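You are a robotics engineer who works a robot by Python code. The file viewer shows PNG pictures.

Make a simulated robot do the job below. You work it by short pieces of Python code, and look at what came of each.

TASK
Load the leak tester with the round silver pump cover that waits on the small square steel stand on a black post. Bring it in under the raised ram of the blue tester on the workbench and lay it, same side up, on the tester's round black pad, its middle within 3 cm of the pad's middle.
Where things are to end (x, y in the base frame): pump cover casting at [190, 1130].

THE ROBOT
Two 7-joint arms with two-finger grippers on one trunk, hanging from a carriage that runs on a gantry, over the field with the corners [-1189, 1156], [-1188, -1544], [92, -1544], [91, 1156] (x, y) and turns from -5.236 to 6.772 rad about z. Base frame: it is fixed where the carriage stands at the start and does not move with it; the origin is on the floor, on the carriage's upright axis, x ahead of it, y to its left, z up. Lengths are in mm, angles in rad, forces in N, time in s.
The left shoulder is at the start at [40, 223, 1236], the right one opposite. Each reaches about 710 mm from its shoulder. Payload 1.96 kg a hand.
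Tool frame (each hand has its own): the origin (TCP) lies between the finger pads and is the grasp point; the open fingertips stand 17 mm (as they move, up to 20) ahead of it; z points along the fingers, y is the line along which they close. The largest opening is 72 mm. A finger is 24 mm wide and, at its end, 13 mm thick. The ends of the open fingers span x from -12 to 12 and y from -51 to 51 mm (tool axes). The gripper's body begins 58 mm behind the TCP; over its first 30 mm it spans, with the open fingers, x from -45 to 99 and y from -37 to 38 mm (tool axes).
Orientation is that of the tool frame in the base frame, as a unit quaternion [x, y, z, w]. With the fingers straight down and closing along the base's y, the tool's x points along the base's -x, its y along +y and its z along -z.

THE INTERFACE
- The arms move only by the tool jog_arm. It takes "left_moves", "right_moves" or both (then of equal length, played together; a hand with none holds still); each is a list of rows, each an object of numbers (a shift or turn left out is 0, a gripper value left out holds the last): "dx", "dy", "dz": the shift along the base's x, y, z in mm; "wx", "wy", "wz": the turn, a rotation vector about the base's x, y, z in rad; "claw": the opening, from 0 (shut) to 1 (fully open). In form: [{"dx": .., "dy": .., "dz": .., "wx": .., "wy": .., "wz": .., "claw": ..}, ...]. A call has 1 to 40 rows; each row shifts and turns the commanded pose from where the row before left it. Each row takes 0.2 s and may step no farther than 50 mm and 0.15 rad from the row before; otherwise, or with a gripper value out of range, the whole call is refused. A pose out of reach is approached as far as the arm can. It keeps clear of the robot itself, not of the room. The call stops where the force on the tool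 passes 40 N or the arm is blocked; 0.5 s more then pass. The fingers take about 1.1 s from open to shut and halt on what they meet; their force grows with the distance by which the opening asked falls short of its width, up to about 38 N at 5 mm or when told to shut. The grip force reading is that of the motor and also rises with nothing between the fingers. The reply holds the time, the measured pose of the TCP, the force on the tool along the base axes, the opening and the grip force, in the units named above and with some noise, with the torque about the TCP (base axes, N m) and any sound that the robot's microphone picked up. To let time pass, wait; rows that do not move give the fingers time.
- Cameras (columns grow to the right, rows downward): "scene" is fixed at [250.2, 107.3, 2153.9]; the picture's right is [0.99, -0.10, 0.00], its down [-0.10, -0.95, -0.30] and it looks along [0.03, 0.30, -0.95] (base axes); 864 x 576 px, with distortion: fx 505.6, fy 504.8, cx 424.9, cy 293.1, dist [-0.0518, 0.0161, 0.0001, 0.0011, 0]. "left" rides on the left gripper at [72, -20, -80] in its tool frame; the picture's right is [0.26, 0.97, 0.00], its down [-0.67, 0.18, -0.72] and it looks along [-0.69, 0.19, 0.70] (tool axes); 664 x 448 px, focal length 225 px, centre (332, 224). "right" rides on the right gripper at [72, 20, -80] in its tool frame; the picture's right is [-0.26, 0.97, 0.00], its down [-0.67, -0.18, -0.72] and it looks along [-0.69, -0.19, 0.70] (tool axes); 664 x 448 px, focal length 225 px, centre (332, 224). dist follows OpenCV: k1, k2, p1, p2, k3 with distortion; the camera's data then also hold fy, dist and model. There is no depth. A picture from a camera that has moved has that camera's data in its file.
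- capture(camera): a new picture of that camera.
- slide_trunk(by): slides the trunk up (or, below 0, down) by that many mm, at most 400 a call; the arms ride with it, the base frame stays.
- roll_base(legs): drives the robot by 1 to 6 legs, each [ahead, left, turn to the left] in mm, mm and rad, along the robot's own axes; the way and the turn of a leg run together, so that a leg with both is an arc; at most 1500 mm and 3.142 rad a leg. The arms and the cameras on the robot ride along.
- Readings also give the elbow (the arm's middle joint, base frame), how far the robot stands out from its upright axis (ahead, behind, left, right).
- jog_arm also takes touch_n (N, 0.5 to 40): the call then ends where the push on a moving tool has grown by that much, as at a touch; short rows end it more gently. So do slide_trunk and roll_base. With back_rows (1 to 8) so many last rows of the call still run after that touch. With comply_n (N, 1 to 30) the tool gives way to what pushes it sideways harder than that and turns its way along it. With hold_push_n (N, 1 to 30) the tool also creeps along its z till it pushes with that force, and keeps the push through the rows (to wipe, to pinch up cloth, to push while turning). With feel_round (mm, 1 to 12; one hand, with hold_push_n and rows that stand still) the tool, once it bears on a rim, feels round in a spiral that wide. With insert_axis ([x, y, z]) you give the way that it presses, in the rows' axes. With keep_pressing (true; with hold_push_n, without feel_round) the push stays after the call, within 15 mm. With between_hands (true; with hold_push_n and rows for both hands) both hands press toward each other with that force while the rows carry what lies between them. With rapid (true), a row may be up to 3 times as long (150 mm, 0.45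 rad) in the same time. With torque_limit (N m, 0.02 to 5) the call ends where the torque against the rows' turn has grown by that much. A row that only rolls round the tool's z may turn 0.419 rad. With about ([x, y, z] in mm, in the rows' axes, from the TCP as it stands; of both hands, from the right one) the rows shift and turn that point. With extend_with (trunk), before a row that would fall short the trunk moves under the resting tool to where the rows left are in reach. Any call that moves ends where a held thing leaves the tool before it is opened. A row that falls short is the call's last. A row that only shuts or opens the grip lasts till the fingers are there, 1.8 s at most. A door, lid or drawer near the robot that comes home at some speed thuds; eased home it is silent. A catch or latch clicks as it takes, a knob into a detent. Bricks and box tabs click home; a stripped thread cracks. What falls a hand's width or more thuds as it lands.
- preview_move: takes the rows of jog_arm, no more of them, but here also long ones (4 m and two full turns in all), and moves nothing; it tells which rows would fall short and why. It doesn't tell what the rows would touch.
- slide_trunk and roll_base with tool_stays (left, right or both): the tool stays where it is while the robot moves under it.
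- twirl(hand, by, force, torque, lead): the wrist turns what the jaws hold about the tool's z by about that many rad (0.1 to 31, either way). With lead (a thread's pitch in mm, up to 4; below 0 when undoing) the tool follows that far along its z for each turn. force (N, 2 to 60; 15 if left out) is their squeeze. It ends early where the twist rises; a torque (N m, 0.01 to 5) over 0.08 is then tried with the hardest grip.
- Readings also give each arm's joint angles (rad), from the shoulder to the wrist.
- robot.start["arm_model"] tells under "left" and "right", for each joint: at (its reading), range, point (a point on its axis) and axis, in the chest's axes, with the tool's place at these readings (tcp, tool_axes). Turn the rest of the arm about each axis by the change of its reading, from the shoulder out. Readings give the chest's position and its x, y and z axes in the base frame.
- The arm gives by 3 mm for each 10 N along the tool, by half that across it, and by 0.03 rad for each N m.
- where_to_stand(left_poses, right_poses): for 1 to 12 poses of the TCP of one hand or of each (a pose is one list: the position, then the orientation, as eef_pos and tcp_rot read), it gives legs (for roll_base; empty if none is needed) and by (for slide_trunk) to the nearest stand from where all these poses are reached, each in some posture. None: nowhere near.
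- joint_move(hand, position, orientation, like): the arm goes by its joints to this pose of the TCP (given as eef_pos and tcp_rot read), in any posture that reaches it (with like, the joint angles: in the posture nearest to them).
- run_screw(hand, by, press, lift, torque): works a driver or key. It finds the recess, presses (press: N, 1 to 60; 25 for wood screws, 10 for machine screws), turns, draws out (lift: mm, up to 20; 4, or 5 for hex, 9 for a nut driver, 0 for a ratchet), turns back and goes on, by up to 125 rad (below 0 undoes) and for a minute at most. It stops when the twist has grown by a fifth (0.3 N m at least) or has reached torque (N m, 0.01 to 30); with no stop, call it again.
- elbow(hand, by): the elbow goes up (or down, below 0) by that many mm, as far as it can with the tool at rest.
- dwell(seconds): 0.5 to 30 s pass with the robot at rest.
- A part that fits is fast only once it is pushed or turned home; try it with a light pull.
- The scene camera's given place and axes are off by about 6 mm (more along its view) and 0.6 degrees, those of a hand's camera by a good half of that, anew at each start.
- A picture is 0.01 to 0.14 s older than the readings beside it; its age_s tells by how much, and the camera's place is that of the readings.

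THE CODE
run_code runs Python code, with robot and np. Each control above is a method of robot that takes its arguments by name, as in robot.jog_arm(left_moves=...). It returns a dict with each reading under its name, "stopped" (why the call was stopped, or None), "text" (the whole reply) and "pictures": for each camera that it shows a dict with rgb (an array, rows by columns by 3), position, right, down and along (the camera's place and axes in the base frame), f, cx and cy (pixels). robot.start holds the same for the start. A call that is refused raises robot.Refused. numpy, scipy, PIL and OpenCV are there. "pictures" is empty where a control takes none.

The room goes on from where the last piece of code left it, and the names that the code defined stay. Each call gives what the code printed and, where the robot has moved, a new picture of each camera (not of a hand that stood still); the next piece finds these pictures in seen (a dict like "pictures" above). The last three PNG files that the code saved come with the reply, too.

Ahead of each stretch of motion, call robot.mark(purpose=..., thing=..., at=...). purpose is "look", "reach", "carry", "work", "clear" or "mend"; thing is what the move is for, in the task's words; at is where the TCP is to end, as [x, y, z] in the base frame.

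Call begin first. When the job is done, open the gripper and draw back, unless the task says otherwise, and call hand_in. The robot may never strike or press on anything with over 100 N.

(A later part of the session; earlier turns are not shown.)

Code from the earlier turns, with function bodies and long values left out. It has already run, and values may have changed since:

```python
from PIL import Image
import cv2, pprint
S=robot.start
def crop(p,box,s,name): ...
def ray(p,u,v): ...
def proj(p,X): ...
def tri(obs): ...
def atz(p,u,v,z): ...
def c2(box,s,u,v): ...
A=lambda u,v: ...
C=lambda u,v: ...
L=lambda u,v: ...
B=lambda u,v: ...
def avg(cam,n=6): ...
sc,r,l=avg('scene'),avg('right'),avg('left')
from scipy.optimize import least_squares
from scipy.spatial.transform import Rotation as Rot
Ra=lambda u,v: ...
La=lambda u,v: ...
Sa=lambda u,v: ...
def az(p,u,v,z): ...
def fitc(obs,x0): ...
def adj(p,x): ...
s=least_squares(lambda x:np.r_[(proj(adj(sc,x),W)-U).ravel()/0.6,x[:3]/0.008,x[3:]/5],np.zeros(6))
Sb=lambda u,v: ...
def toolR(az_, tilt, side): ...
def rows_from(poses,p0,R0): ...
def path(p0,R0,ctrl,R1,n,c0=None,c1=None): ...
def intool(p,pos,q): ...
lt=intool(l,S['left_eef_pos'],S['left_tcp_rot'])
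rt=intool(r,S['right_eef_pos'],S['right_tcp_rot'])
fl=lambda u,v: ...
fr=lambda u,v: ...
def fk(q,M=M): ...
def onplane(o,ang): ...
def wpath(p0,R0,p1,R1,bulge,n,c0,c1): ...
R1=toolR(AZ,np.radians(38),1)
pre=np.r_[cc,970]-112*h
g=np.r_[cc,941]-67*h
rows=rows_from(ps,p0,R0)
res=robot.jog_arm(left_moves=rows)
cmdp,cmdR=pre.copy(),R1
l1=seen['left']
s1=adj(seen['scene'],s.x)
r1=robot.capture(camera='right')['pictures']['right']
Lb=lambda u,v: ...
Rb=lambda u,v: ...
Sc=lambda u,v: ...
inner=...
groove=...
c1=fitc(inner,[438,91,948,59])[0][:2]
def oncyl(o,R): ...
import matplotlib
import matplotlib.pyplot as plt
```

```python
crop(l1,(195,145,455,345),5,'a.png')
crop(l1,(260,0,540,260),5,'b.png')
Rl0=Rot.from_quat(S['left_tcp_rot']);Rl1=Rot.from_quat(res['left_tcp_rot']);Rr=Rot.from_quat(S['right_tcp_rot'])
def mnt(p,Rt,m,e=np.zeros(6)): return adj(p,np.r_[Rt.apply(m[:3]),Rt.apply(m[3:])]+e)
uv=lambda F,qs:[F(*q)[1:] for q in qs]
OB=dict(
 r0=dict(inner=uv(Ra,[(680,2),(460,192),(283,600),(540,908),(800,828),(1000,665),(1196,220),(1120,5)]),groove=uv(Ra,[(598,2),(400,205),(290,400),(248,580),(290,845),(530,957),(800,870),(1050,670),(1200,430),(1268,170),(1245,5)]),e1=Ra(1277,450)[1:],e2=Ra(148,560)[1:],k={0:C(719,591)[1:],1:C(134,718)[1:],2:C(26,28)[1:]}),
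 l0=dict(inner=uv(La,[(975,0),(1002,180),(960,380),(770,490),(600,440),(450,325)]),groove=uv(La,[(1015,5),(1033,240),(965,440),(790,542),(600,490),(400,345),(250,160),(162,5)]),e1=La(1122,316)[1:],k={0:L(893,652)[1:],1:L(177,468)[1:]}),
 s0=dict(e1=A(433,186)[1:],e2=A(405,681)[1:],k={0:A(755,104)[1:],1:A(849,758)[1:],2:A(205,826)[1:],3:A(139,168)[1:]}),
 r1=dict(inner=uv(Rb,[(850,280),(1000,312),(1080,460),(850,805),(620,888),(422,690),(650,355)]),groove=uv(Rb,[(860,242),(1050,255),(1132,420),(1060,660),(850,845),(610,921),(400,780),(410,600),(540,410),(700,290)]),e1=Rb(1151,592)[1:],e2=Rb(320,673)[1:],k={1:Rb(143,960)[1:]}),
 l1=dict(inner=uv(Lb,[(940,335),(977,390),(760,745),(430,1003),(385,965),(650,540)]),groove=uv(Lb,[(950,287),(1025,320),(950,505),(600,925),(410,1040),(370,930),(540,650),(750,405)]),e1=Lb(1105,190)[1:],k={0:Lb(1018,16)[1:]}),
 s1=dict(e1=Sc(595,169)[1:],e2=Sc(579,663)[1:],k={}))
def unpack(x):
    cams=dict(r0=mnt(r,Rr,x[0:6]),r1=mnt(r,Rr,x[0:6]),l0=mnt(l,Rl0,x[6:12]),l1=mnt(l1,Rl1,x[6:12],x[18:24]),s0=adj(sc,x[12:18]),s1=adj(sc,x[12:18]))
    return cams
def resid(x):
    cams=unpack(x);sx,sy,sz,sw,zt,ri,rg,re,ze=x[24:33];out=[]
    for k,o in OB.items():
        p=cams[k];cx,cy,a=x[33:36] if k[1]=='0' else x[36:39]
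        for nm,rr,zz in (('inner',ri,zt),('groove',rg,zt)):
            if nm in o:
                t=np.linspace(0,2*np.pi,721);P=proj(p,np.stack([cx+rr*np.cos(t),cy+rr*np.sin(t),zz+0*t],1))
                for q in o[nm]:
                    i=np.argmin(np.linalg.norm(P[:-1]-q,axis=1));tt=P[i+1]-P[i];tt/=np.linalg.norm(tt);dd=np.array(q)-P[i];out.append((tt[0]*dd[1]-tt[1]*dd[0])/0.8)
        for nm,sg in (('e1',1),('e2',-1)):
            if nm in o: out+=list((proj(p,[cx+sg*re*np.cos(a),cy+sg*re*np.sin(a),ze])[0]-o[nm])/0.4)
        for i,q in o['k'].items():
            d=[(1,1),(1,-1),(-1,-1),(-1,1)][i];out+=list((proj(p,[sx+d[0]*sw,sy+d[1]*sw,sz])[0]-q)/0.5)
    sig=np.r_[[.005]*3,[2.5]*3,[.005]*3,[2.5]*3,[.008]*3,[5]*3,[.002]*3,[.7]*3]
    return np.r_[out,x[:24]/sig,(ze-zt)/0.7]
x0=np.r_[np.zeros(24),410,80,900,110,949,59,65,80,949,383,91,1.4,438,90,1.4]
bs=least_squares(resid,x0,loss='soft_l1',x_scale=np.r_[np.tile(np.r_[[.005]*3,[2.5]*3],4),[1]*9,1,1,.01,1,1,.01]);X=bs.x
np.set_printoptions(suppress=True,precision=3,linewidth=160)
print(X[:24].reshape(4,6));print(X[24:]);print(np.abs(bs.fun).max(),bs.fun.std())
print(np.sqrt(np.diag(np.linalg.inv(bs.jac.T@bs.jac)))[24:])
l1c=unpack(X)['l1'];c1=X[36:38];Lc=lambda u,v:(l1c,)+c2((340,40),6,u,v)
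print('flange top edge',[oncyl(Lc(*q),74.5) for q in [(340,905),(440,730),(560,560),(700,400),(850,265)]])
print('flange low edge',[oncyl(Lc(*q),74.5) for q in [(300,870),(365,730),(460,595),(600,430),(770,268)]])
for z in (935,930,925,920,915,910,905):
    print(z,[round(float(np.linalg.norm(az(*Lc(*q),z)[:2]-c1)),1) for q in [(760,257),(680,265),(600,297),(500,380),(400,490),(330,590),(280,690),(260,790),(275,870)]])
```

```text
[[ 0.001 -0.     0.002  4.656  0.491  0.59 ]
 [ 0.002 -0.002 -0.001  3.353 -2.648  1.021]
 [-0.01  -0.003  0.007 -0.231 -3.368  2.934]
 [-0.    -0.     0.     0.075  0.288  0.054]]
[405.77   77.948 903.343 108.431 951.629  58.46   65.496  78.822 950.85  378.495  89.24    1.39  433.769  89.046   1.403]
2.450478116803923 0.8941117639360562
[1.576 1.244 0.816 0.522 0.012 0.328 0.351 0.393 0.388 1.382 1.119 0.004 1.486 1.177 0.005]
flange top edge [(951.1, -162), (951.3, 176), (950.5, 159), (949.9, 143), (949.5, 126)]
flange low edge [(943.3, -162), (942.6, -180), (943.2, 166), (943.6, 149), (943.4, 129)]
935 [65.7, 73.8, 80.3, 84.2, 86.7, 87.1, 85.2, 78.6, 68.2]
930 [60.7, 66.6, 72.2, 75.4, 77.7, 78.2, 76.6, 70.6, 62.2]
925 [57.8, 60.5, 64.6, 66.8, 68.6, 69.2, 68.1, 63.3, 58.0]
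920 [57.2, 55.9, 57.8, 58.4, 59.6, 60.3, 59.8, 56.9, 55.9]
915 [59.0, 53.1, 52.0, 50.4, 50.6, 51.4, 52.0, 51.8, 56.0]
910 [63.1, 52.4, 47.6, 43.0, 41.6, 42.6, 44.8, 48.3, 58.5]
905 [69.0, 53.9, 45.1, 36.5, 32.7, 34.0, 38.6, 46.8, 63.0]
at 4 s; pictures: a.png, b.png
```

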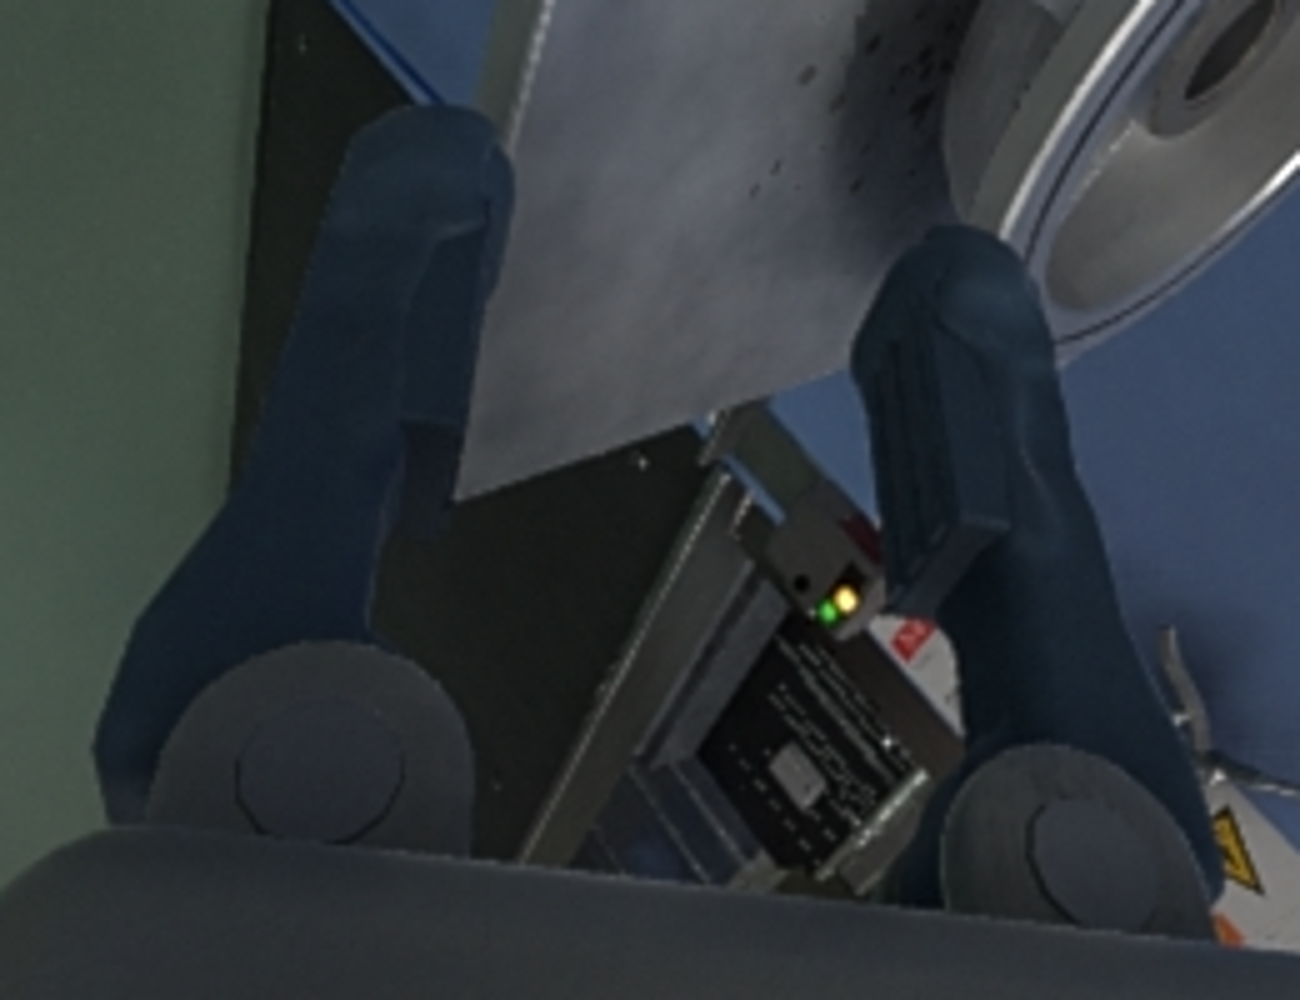

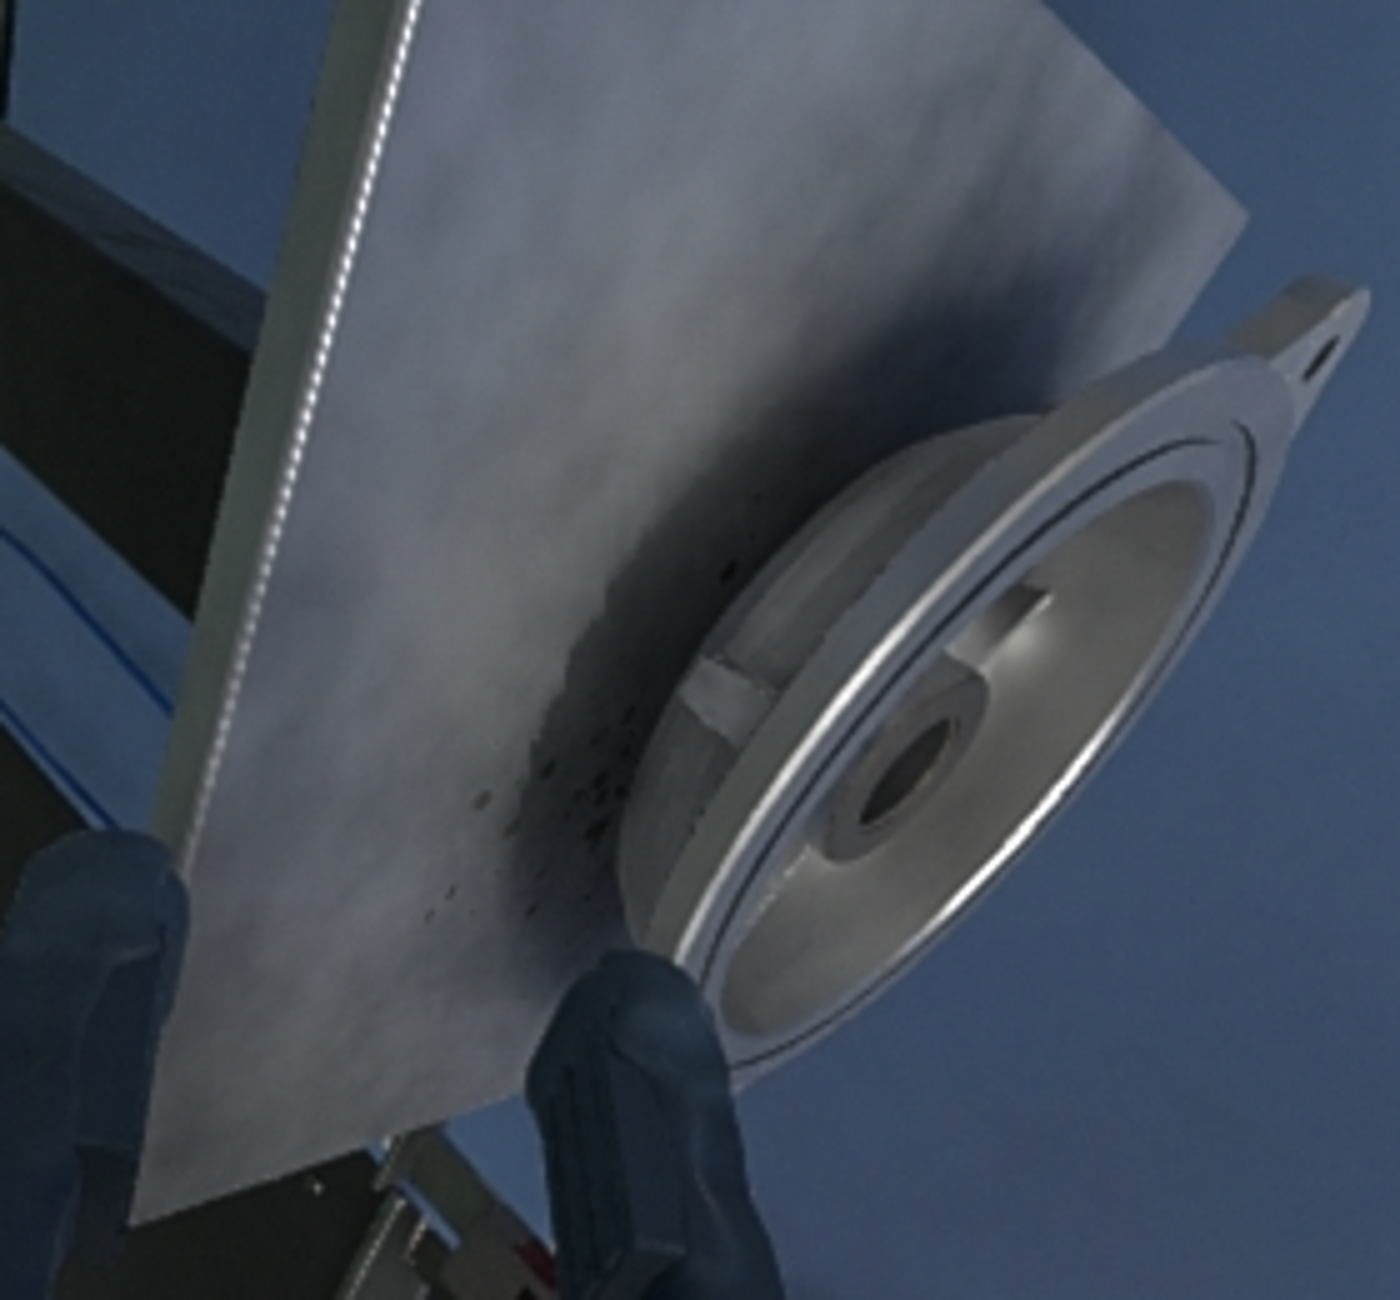

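```python
OB['l1']['k'][2]=c2((260,0),5,132,1225);OB['l1']['k'][0]=c2((260,0),5,1249,213)
def resid(x):
    cams=unpack(x);sx,sy,sz,sw,zt,ri,rg,re,ze=x[24:33];out=[]
    for k,o in OB.items():
        p=cams[k];cx,cy,a=x[33:36] if k[1]=='0' else x[36:39]
        for nm,rr,zz in (('inner',ri,zt),('groove',rg,zt)):
            for q in o.get(nm,[]):
                f=lambda u,v:np.linalg.norm(az(p,u,v,zz)[:2]-[cx,cy])-rr
                f0=f(*q);gr=np.hypot(f(q[0]+.1,q[1])-f0,f(q[0],q[1]+.1)-f0)*10;out.append(f0/gr/(0.4 if nm=='groove' else 0.8))
        for nm,sg in (('e1',1),('e2',-1)):
            if nm in o: out+=list((proj(p,[cx+sg*re*np.cos(a),cy+sg*re*np.sin(a),ze])[0]-o[nm])/0.4)
        for i,q in o['k'].items():
            d=[(1,1),(1,-1),(-1,-1),(-1,1)][i];out+=list((proj(p,[sx+d[0]*sw,sy+d[1]*sw,sz])[0]-q)/0.5)
    sig=np.r_[[.005]*3,[2.5]*3,[.005]*3,[2.5]*3,[.008]*3,[5]*3,[.002]*3,[.7]*3]
    return np.r_[out,x[:24]/sig,(ze-zt)/0.7]
bs=least_squares(resid,X,x_scale='jac');X=bs.x
print(X[:24].reshape(4,6));print(X[24:]);print(np.abs(bs.fun).max(),bs.fun.std())
print(np.sqrt(np.diag(np.linalg.inv(bs.jac.T@bs.jac)))[24:])
for (a_,b_) in ((lt,rt),(adj(lt,X[6:12]),adj(rt,X[:6]))):
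    fl=lambda u,v:(a_,)+c2((195,145),5,u,v);fr=lambda u,v:(b_,)+c2((209,145),5,u,v)
    print('pivots',tri([fl(320,772),fr(232,868)]),tri([fl(1093,865),fr(982,785)]))
    def atx(o,x):
        oo,d=ray(*o);return (oo+d*(x-oo[0])/d[0]).round(1)
    print(' open  pad',[atx(fl(*q),7.5) for q in [(355,405),(325,200),(1047,533),(1062,335)]])
    print(' 40 mm pad',[atx(fl(*q),7.5) for q in [(465,425),(490,215),(962,513),(935,312)]])
```

```text
[[-0.001 -0.009  0.     4.998 -3.952  2.121]
 [ 0.003 -0.006  0.004  2.478 -3.463 -1.216]
 [-0.012 -0.005  0.006 -0.559 -4.755  4.076]
 [ 0.002  0.001 -0.003 -0.275  0.854  0.565]]
[408.569  74.828 903.893 108.37  951.258  58.733  65.828  79.333 950.317 380.897  85.941   1.39  436.076  86.189   1.401]
4.775492319398495 1.4689028132019235
[1.191 1.348 1.986 0.454 1.832 0.281 0.263 0.34  1.847 1.101 1.225 0.003 1.243 1.245 0.004]
pivots (array([  4.5, -24.8, -49.1]), [0.0, 0.0]) (array([  7.4,  25. , -50.5]), [0.0, 0.0])
 open  pad [array([  7.5, -28.3, -22.2]), array([  7.5, -35.6,   0.9]), array([  7.5,  28.5, -22.5]), array([ 7.5, 36.8,  4.3])]
 40 mm pad [array([  7.5, -20.2, -22.2]), array([  7.5, -21.5,   3.7]), array([  7.5,  20.8, -22. ]), array([ 7.5, 22.7,  3.6])]
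pivots (array([  8.6, -28.6, -49.4]), [2.0, 2.0]) (array([ 10.2,  21.2, -50.2]), [1.9, 1.9])
 open  pad [array([  7.5, -32.5, -21.9]), array([  7.5, -40. ,   1.7]), array([  7.5,  26. , -22.3]), array([ 7.5, 34.3,  5.2])]
 40 mm pad [array([  7.5, -24.1, -21.9]), array([  7.5, -25.5,   4.7]), array([  7.5,  18.2, -21.7]), array([ 7.5, 19.8,  4.5])]
at 4 s; pictures: none, as the robot has not moved
```

```python
def unpack(x):
    cams=dict(r0=mnt(r,Rr,x[0:6],x[39:45]),r1=mnt(r,Rr,x[0:6],x[39:45]),l0=mnt(l,Rl0,x[6:12],x[45:51]),l1=mnt(l1,Rl1,x[6:12],x[18:24]),s0=adj(sc,x[12:18]),s1=adj(sc,x[12:18]),lt=adj(lt,x[6:12]),rt=adj(rt,x[:6]))
    for k in cams:
        f=1+x[51+'rls'.index(k[0])];cams[k]['f']*=f
        if 'fy' in cams[k]:cams[k]['fy']*=f
    return cams
def resid2(x):
    o=resid(x);o[-7:-1]*=0.5;cams=unpack(x);ex=[]
    for sg,ql,qr in ((-1,(320,772),(232,868)),(1,(1093,865),(982,785))):
        Pt=[x[54],sg*x[55],x[56]]
        ex+=list((proj(cams['lt'],Pt)[0]-c2((195,145),5,*ql))/1.0)+list((proj(cams['rt'],Pt)[0]-c2((209,145),5,*qr))/1.0)
    return np.r_[o,ex,x[39:51]/np.tile([.004]*3+[1.4]*3,2),x[51:54]/0.01]
bs=least_squares(resid2,np.r_[X[:39],np.zeros(15),7,25,-50],x_scale='jac');X2=bs.x
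print(X2[:24].reshape(4,6));print(X2[24:39]);print(X2[39:]);print(np.abs(bs.fun).max(),bs.fun.std())
print(bs.fun.round(1))
cams=unpack(X2)
# cover as the left hand's present pose reading sees it
e=X2[18:24];cpos=cams['l1']['position']
for nm,Pw in (('centre',np.r_[X2[36:38],X2[28]]),('near rim',np.r_[X2[36]-67,X2[37]-6,X2[28]])):
    print(nm,Pw,Rot.from_rotvec(e[:3]).inv().apply(Pw-cpos)+cpos-e[3:])
```

```text
[[-0.    -0.008 -0.     4.5   -0.383 -0.688]
 [ 0.005 -0.006  0.005  2.388  0.167  0.256]
 [-0.009 -0.006  0.007 -0.018 -3.945  0.72 ]
 [ 0.004  0.003 -0.008 -1.084  3.178  1.525]]
[410.469  76.742 905.019 108.431 952.76   58.727  65.792  79.27  951.876 382.488  87.832   1.39  437.713  88.123   1.401]
[  0.001  -0.004  -0.     -0.452  -1.306  -1.243  -0.001  -0.003   0.005   1.538  -1.563  -0.337   0.005  -0.005  -0.006   9.129  24.862 -50.422]
3.937019481582979 1.3168157261960172
[ 1.6  1.7  0.9 -1.1 -1.1 -0.4 -0.9 -1.6 -2.5 -1.1 -0.3 -2.2  2.   1.  -1.3  0.7 -0.9 -0.2  1.3  1.4  1.9  1.   1.6 -1.   0.3  2.3  0.5 -0.2  0.2  1.4  1.2
  1.3  0.4 -1.  -2.4  0.3 -2.3 -2.1  3.2  0.7  0.1 -0.7 -0.2 -1.1  0.3 -1.2  0.6  2.   0.3 -0.2  0.1  0.1  0.9  0.1  0.   0.8 -0.6  0.8 -0.4  0.4 -0.8  0.6
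 -1.1 -1.  -2.3 -1.3  0.7  1.2 -3.9  3.7  0.3  3.6 -0.1  0.3 -1.4  0.6 -1.3 -1.2  1.4  1.   1.5 -0.5  1.7 -0.5  0.1 -0.4 -1.   0.2  2.4  1.3 -2.2  1.  -0.9
  1.   3.4  1.5 -0.9  3.8 -1.8 -1.3  1.   2.1 -3.9  0.9 -0.7 -0.1 -0.8  0.7 -0.1 -1.5 -0.1  1.8 -0.2 -0.3  1.  -1.1  0.9  1.   0.1  0.1 -1.1 -0.7  0.8 -0.
 -0.8  0.1  1.   0.8 -1.9 -0.8  2.3  1.1 -1.3  0.5 -0.1 -0.4  0.4 -0.4  0.1  0.4 -0.4  0.3 -1.1 -0.1 -0.3 -0.9 -0.9 -0.2 -0.7  1.4  1.1 -1.1 -0.2  0.5 -0.5
 -0.6]
centre [437.713  88.123 952.76 ] [439.507  86.479 952.235]
near rim [370.713  82.123 952.76 ] [372.556  79.966 952.047]
at 4 s; pictures: none, as the robot has not moved
```

```python
cc=np.array([437,87.5]);ZT=951.
AZ=np.radians(5);TH=np.radians(31);Rg=toolR(AZ,TH,1);h=np.array([np.cos(AZ),np.sin(AZ),0]);zg=Rg.as_matrix()[:,2]
g=np.r_[cc,ZT-12.8]-61.5*h
ps=path(cmdp,cmdR,[cmdp+[50,-3,6],g-48*zg,g-10*zg,g],Rg,10)
cl=[.55]*5+[.47,.39,.39,.39,.39]
ps=[(p,R,c) for (p,R,_),c in zip(ps,cl)]
def finger(w):
    P=np.array([(18.5,-22),(19.5,0),(20.3,16),(23,19),(28,19.7),(33,17),(35,10),(36,-25),(41,-48)],float)-[25,-50]
    a=(w-40)/2/60.;P=np.stack([P[:,0]*np.cos(a)+P[:,1]*np.sin(a),P[:,1]*np.cos(a)-P[:,0]*np.sin(a)],1)+[25,-50]
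    return dens(P)
def dens(P): return np.concatenate([np.linspace(a,b,12) for a,b in zip(P,P[1:])])
sec=dens(np.array([(0,-13),(21,-13),(23,-40),(40,-38),(50,-33),(54.5,-24),(58.7,0),(74.5,0),(74.5,-8.5),(62,-8.5),(58.5,-24),(56.5,-30),(50.5,-37),(35,-48)],float))
for p,R,c in ps:
    o=[]
    for sg in (1,-1):
        F=finger(c*72);Wp=p+R.apply(np.c_[0*F[:,0],sg*F[:,0],F[:,1]]);rz=np.c_[np.linalg.norm(Wp[:,:2]-cc,axis=1),Wp[:,2]-ZT]
        o+=[np.linalg.norm(rz[:,None]-sec[None],axis=2).min(),rz[:,1].min()+48]
    print(p.round(1),c,np.round(o,1))
rows=rows_from(ps,cmdp,cmdR)
print(robot.preview_move(left_moves=rows+[dict(dz=60)])['text'])
```

```text
[283.6  82.5 971.4] 0.55 [50.  67.3 85.2 35. ]
[299.   81.7 972.9] 0.55 [37.4 68.4 70.1 36.6]
[315.4  81.1 973.3] 0.55 [26.3 68.4 54.  37.2]
[331.2  80.8 971.6] 0.55 [18.4 66.3 38.7 35.7]
[345.1  80.8 967.2] 0.55 [13.5 61.5 25.2 31.6]
[356.4  81.  960.6] 0.47 [ 5.8 52.7 12.5 26.8]
[364.9  81.4 952.9] 0.39 [ 3.7 43.2  6.7 21. ]
[370.7  81.7 945.9] 0.39 [ 5.2 35.9  6.  14.2]
[374.1  82.  940.9] 0.39 [ 5.8 30.6  6.1  9.3]
[375.7  82.1 938.2] 0.39 [ 6.1 27.7  6.2  6.7]
every row is in reach
at 4 s; pictures: scene
```

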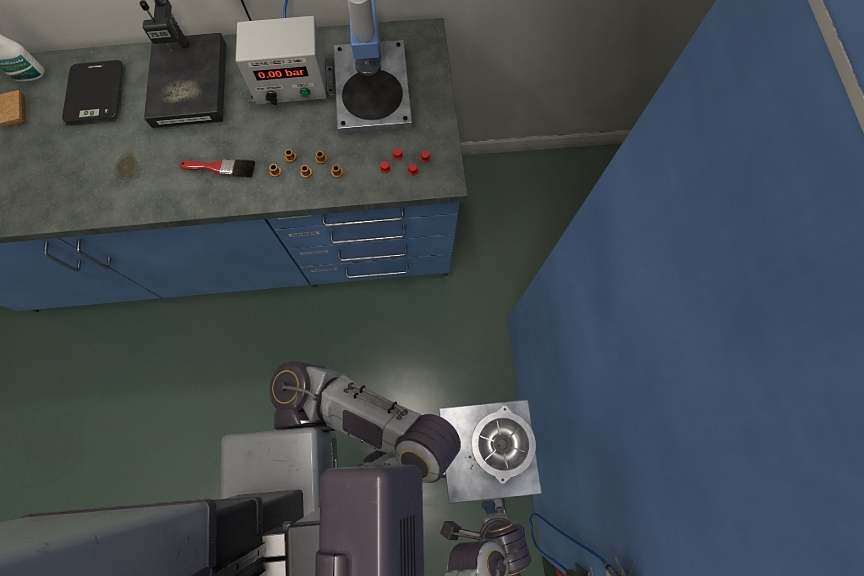

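```python
ps=path(cmdp,cmdR,[cmdp+[55,-3,8],g-54*zg+[4,0,2],g-14*zg,g],Rg,10)
cl=[.55,.55,.55,.5,.45,.39,.39,.39,.39,.39]
ps=[(p,R,c) for (p,R,_),c in zip(ps,cl)]
rows=rows_from(ps,cmdp,cmdR)
robot.mark(purpose="reach",thing="round silver pump cover",at=[float(v) for v in g])
res=robot.jog_arm(left_moves=rows);print(res['text'])
cmdp,cmdR=g.copy(),Rg
def circ(c,z,rr,n=180):
    t=np.linspace(0,2*np.pi,n);return np.stack([c[0]+rr*np.cos(t),c[1]+rr*np.sin(t),z+0*t],1)
def overlay(p,sets,box,s_,name):
    im=Image.fromarray(p['rgb']).crop(box);im=np.array(im.resize((im.width*s_,im.height*s_),Image.BICUBIC))
    im=(255*(im/255.)**0.7).astype(np.uint8)
    for Pw,col in sets:
        Pw=Pw[(Pw-p['position'])@p['along']>5]
        for u,v in proj(p,Pw):
            if abs(u)<5000 and abs(v)<5000: cv2.circle(im,(int((u+.5-box[0])*s_),int((v+.5-box[1])*s_)),1,col,-1)
    Image.fromarray(im).save(name)
l2=robot.capture(camera='left')['pictures']['left'];res2=res
l2c=mnt(l2,Rot.from_quat(res['left_tcp_rot']),X2[6:12])
overlay(l2c,[(circ(cc,ZT,58.7),(255,0,0)),(circ(cc,ZT,65.8),(0,255,0)),(circ(cc,ZT,74.5),(255,255,0)),(circ(cc,ZT-8.5,74.5),(0,255,255))],(200,0,520,330),4,'a.png')
```

```text
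time: 6.6
left_eef_pos: [374.4, 78.8, 937.1]
left_tcp_rot: [0.651, 0.71, 0.196, 0.182]
left_contact_force: [-0.3, -0.7, 0.4]
left_torque: [0.01, -0.01, -0.01]
left_gripper_width: 28.0
left_grip_force: 0.0
left_joint angles: [1.913, -0.017, 0.789, 1.998, 0.953, 0.468, -1.117]
left_elbow: [291.2, 199.3, 1303.4]
right_eef_pos: [362.0, -62.1, 1142.5]
right_tcp_rot: [0.0, 1.0, 0.0, -0.001]
right_contact_force: [1.3, 0.1, -0.1]
right_torque: [0.02, 0.03, 0.0]
right_gripper_width: 71.9
right_grip_force: 0.0
right_joint angles: [2.608, 0.033, 0.752, 1.805, 0.599, -0.855, 0.192]
right_elbow: [190.1, -213.8, 1451.1]
left joints allow a turn about the tool's z of: [2.094, -4.363]
trunk travel left (down, up): [-559.0, 281.0]
robot x, y, heading: [-0.3, -2.1, 0.001]
stands out: [410.0, 94.0, 285.0, 287.0]
chest position: [0.0, 0.9, 1235.4]
chest axes: [[1.0, 0.0, 0.0], [0.0, 1.0, 0.0], [0.0, 0.0, 1.0]]
at 7 s; pictures: scene, left, a.png
```

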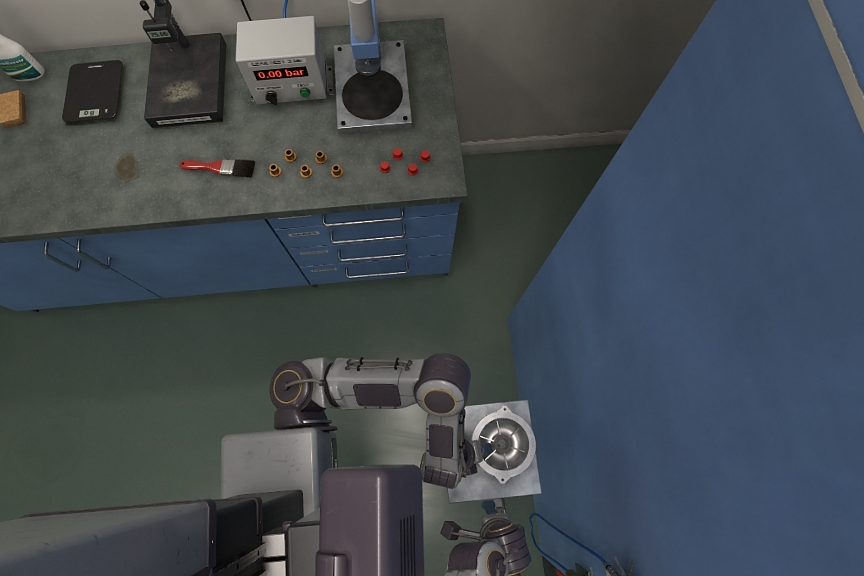

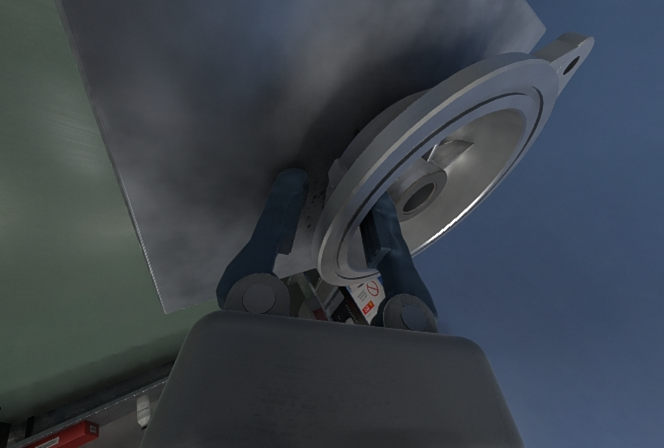

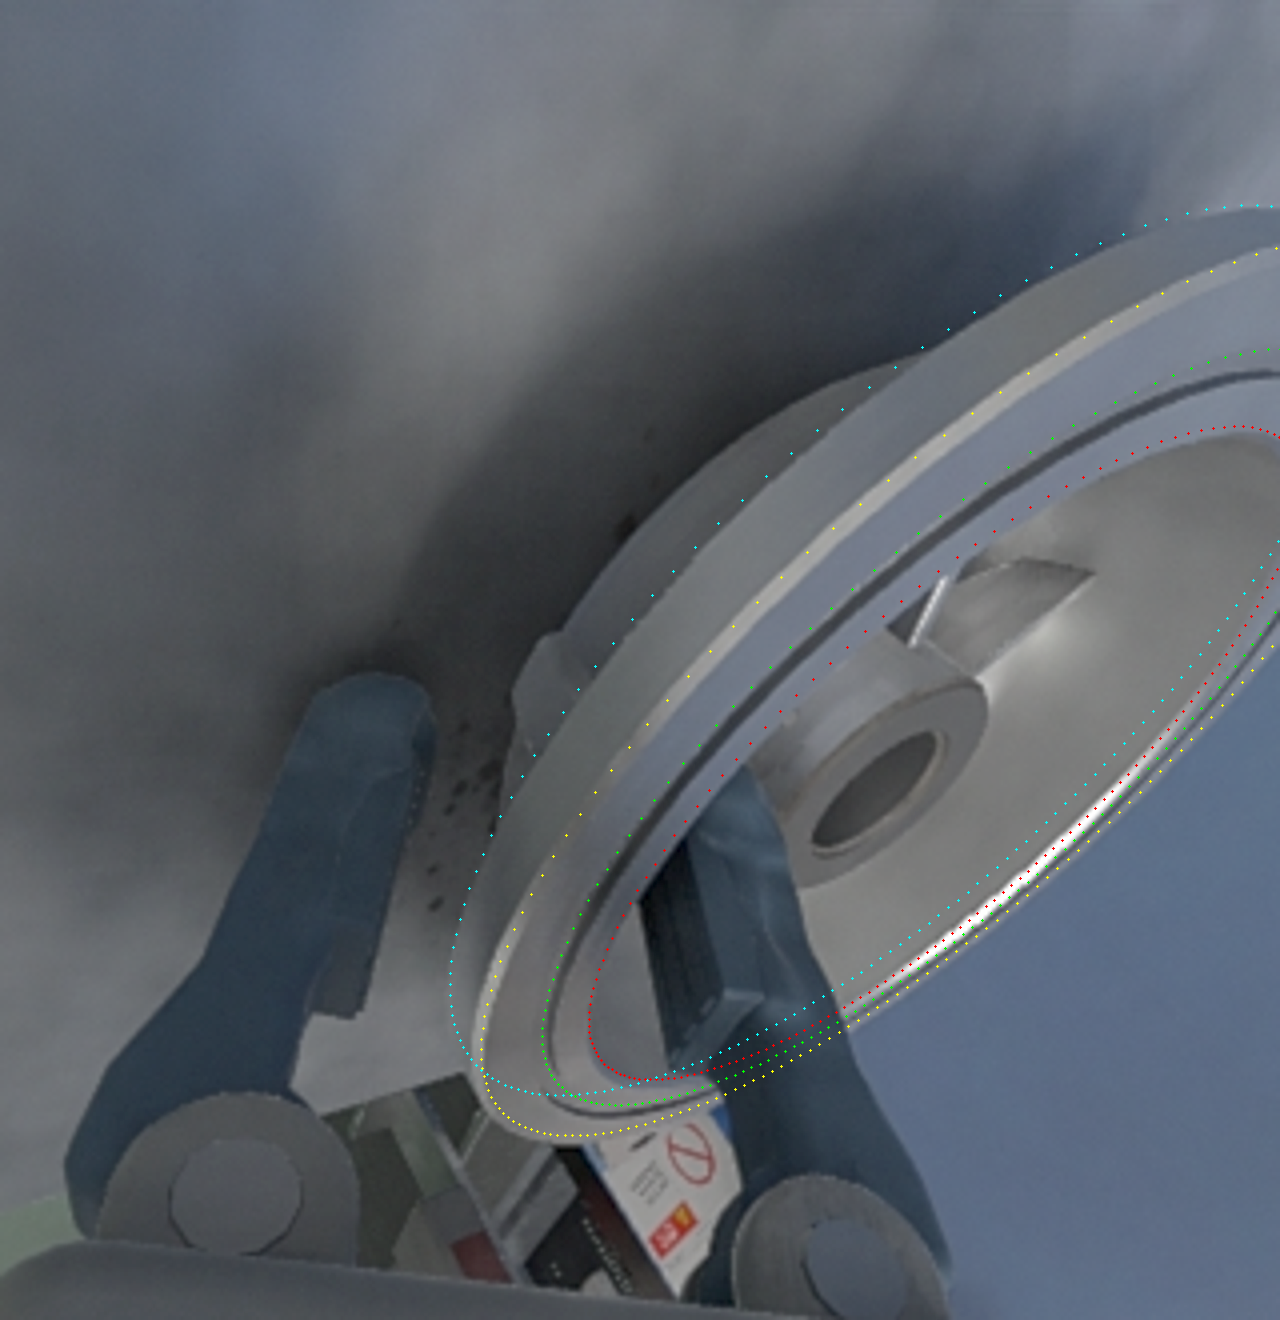

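```python
robot.mark(purpose="reach",thing="round silver pump cover",at=[376.,81.,939.])
res=robot.jog_arm(left_moves=[dict(dx=1.5,dy=2,dz=1.8,claw=0.3),dict(claw=0.0),dict(),dict()]);print(res['text'])
cmdp=cmdp+[1.5,2,1.8]
def show(res,name='a.png',c=None,z=None):
    p=robot.capture(camera='left')['pictures']['left'];pc=mnt(p,Rot.from_quat(res['left_tcp_rot']),X2[6:12])
    overlay(pc,[(circ(c,z,58.7),(255,0,0)),(circ(c,z,65.8),(0,255,0)),(circ(c,z-9,74.5),(0,255,255))],(200,0,620,330),3,name);return pc
l3=show(res,c=cc,z=952.3);res3=res
```

```text
time: 8.1
left_eef_pos: [377.1, 82.3, 937.3]
left_tcp_rot: [0.653, 0.713, 0.188, 0.175]
left_contact_force: [-0.1, -0.4, -5.9]
left_mean force: [-0.4, 0.24, -5.43]
left_torque: [-0.06, 0.68, -0.01]
left_gripper_width: 6.9
left_grip_force: 37.9
left_joint angles: [1.915, 0.003, 0.787, 1.988, 0.929, 0.443, -1.155]
left_elbow: [293.9, 204.3, 1307.5]
right_eef_pos: [362.0, -61.6, 1143.1]
right_tcp_rot: [0.0, 1.0, 0.0, -0.001]
right_contact_force: [0.4, -0.3, 0.0]
right_mean force: [-0.34, -0.02, -0.29]
right_torque: [0.03, 0.01, -0.01]
right_gripper_width: 71.9
right_grip_force: 0.2
right_joint angles: [2.609, 0.035, 0.752, 1.805, 0.599, -0.857, 0.192]
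right_elbow: [190.1, -213.8, 1451.1]
left joints allow a turn about the tool's z of: [2.094, -4.363]
trunk travel left (down, up): [-559.0, 281.0]
robot x, y, heading: [-0.3, -2.1, 0.001]
stands out: [407.0, 94.0, 286.0, 287.0]
chest position: [-1.4, -0.3, 1237.3]
chest axes: [[1.0, 0.0, -0.0006], [0.0, 1.0, -0.0001], [0.0006, 0.0001, 1.0]]
at 8 s; pictures: scene, left, a.png
```

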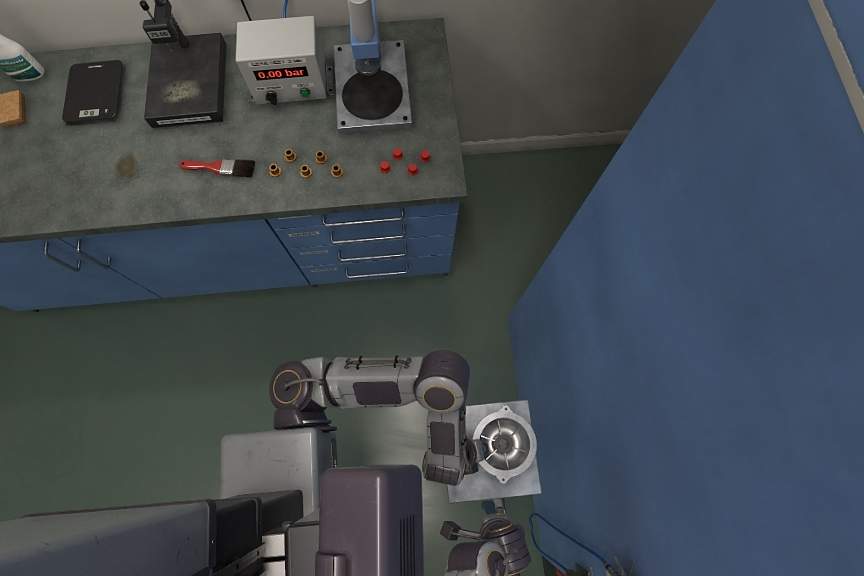

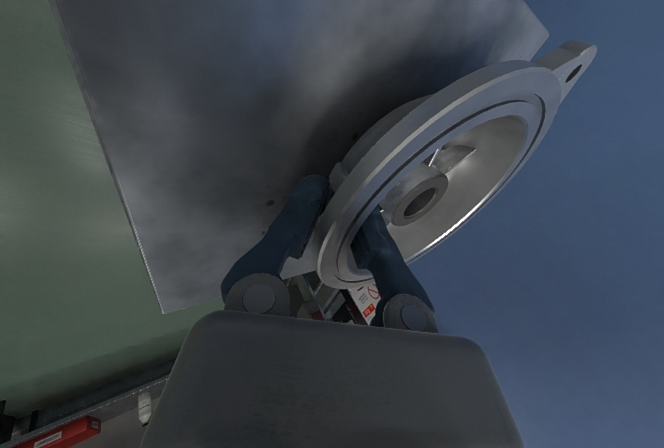

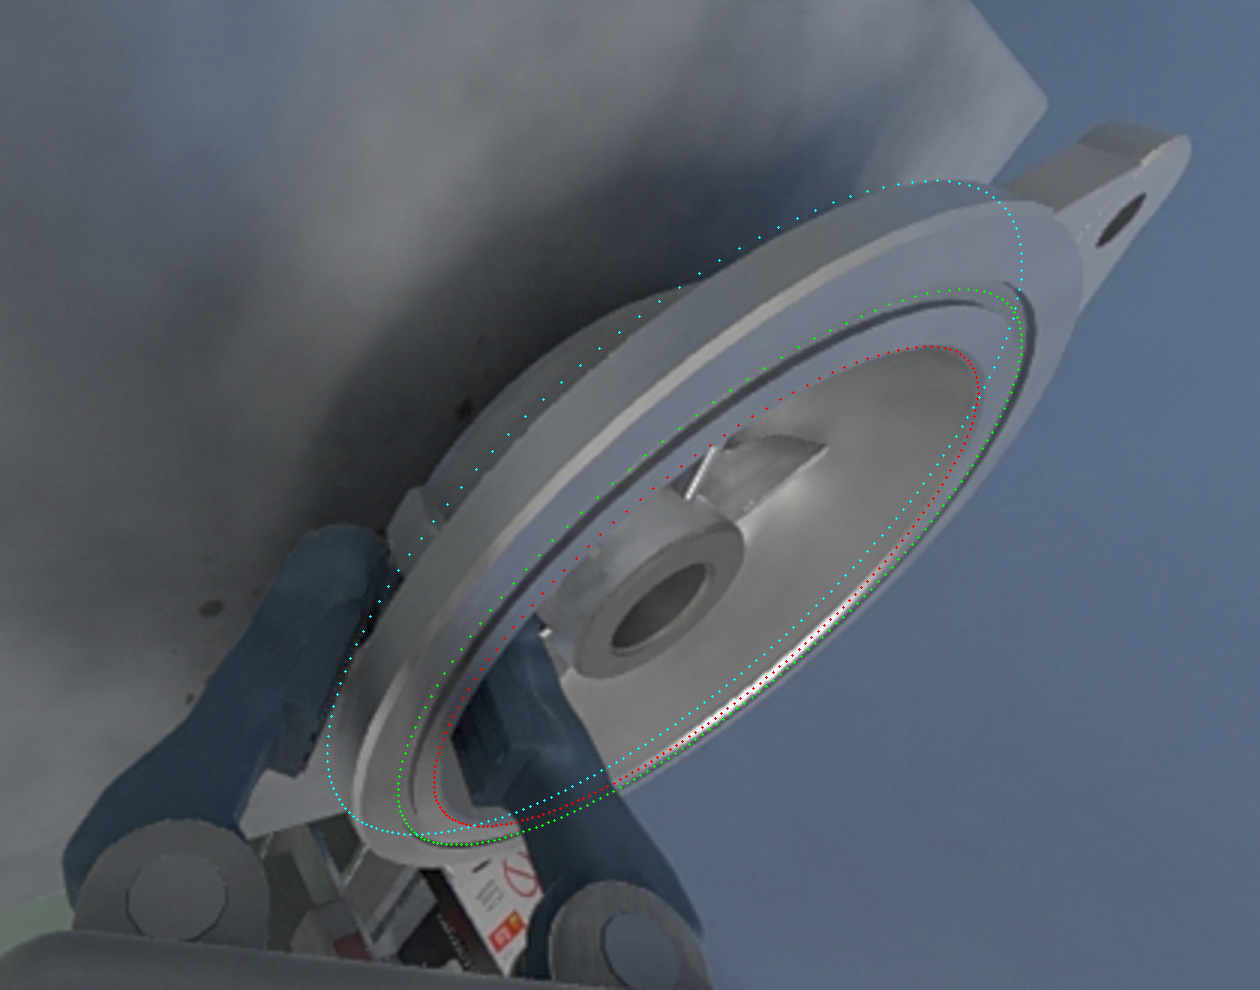

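```python
robot.mark(purpose="carry",thing="round silver pump cover",at=[377.,83.,994.])
res=robot.jog_arm(left_moves=[dict(dz=d) for d in (5,10,14,14,8,4)]);print(res['text'])
cmdp=cmdp+[0,0,55]
l4=show(res,c=cc,z=952.3+55);res4=res
r4=robot.capture(camera='right')['pictures']['right'];crop(r4,(380,20,664,260),4,'b.png')
```

```text
time: 9.9
left_eef_pos: [375.6, 82.2, 995.7]
left_tcp_rot: [0.653, 0.713, 0.188, 0.175]
left_contact_force: [0.2, -0.5, -12.0]
left_torque: [-0.05, 0.73, -0.01]
left_gripper_width: 6.9
left_grip_force: 38.1
left_joint angles: [2.082, 0.073, 0.901, 2.1, 1.014, 0.311, -1.124]
left_elbow: [277.2, 218.6, 1348.9]
right_eef_pos: [362.0, -61.7, 1143.1]
right_tcp_rot: [0.0, 1.0, 0.0, -0.001]
right_contact_force: [0.2, 0.0, -0.6]
right_torque: [0.03, -0.02, -0.01]
right_gripper_width: 71.9
right_grip_force: 0.0
right_joint angles: [2.609, 0.035, 0.752, 1.805, 0.599, -0.857, 0.192]
right_elbow: [189.0, -215.5, 1450.9]
left joints allow a turn about the tool's z of: [2.094, -4.189]
trunk travel left (down, up): [-559.0, 281.0]
robot x, y, heading: [-0.3, -2.1, 0.001]
stands out: [407.0, 94.0, 292.0, 287.0]
chest position: [-1.4, -0.4, 1236.9]
chest axes: [[1.0, 0.0, -0.0006], [0.0, 1.0, -0.0002], [0.0006, 0.0002, 1.0]]
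at 10 s; pictures: scene, left, a.png, b.png
```

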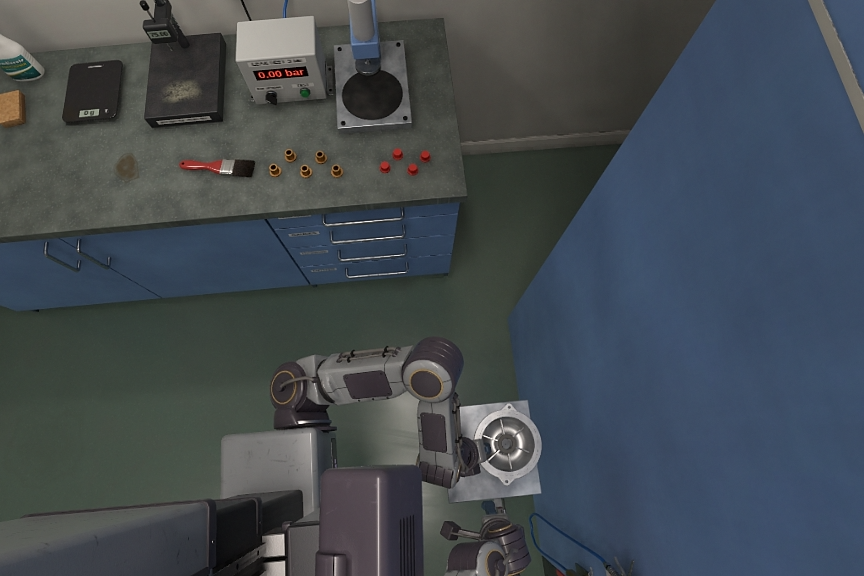

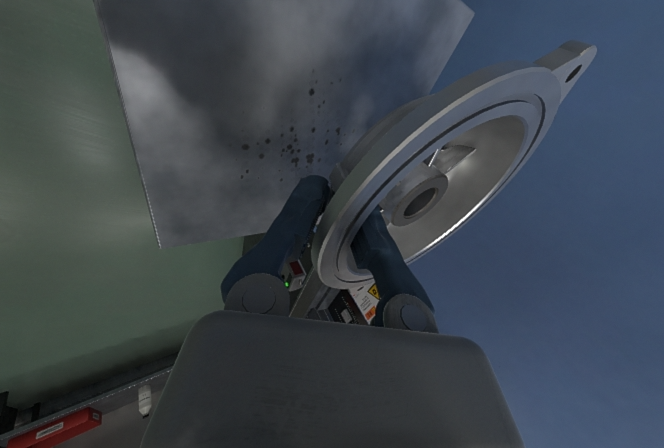

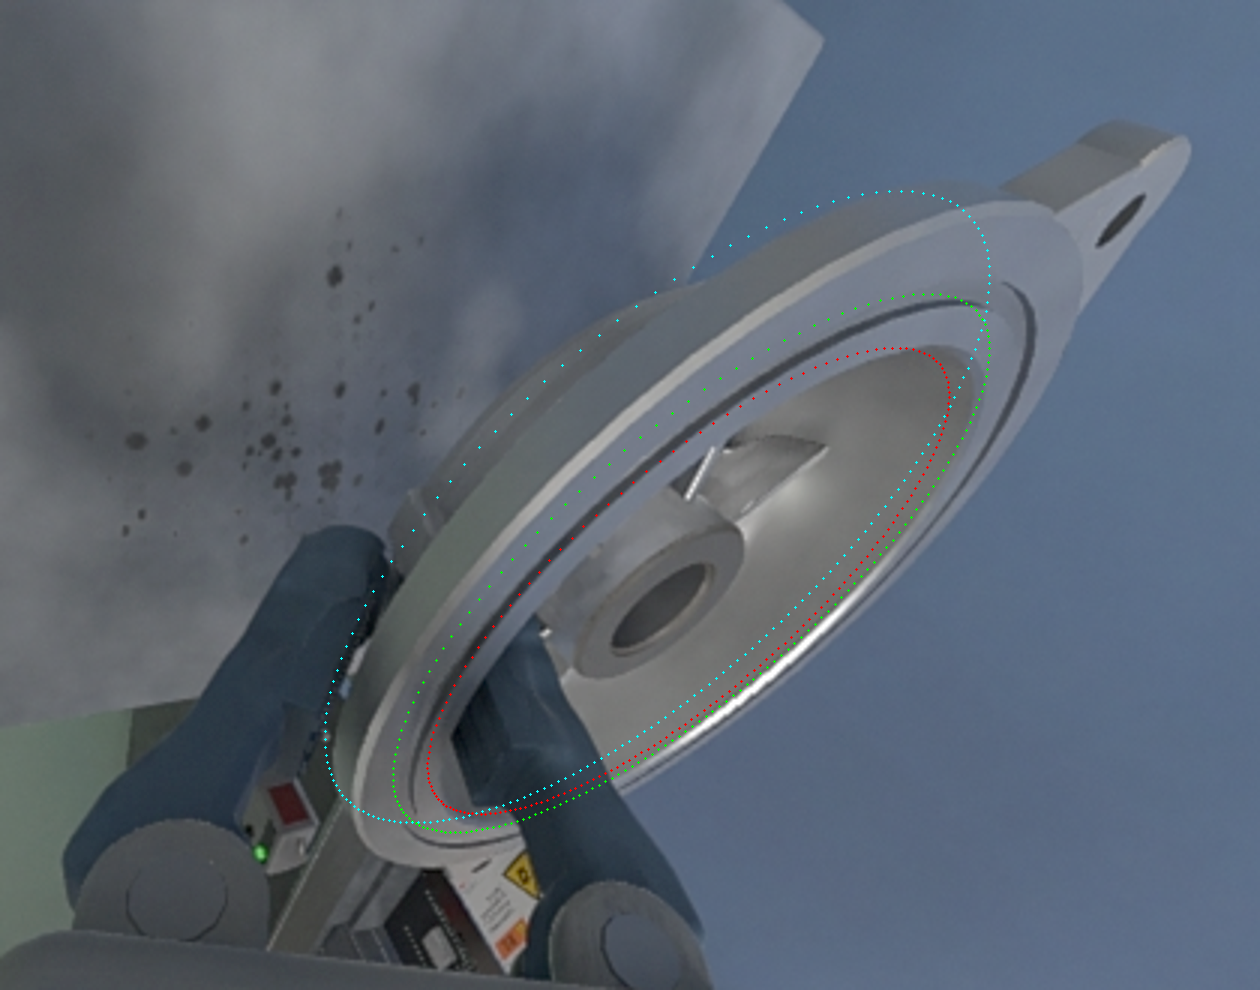

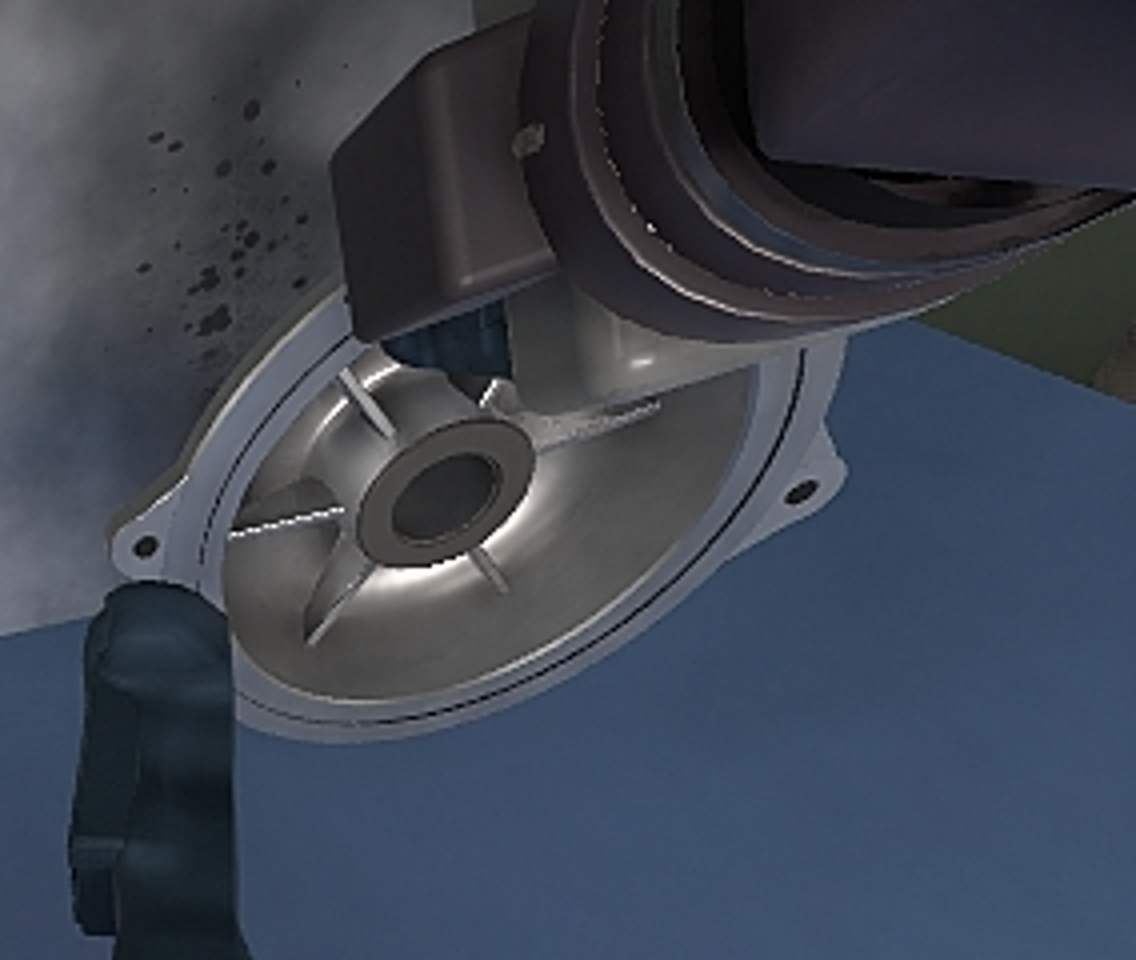

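```python
print(robot.preview_move(left_moves=[dict(dx=60,dz=-50),dict(dx=115,dz=-5),dict(dz=-25)])['text'])
phi=np.radians(62);D=np.array([-14.,560.]);x0_,y0_,h0=res['robot x, y, heading']
def V(f): return np.array([[np.sin(f),-(1-np.cos(f))],[1-np.cos(f),np.sin(f)]])/f
def R2(f): return np.array([[np.cos(f),-np.sin(f)],[np.sin(f),np.cos(f)]])
leg=np.linalg.solve(V(phi),R2(-h0)@(D-[x0_,y0_]));print(leg)
for t in np.linspace(.1,1,10):
    b=V(phi*t)@leg*t+[x0_,y0_];print(round(t,1),b.round(),(b+R2(phi*t)@[437,90]).round(),(b+R2(phi*t)@[362,-62]).round())
```

```text
every row is in reach
[292.302 513.27 ]
0.1 [26. 51.] [451. 187.] [393.  28.]
0.2 [ 47. 106.] [454. 288.] [414. 123.]
0.3 [ 61. 163.] [447. 388.] [424. 220.]
0.4 [ 69. 222.] [428. 487.] [424. 317.]
0.5 [ 71. 281.] [399. 583.] [413. 414.]
0.6 [ 67. 340.] [360. 676.] [392. 509.]
0.7 [ 56. 398.] [311. 763.] [361. 601.]
0.8 [ 39. 454.] [253. 845.] [320. 690.]
0.9 [ 15. 508.] [187. 921.] [270. 773.]
1.0 [-13. 560.] [112. 988.] [211. 851.]
at 10 s; pictures: scene
```

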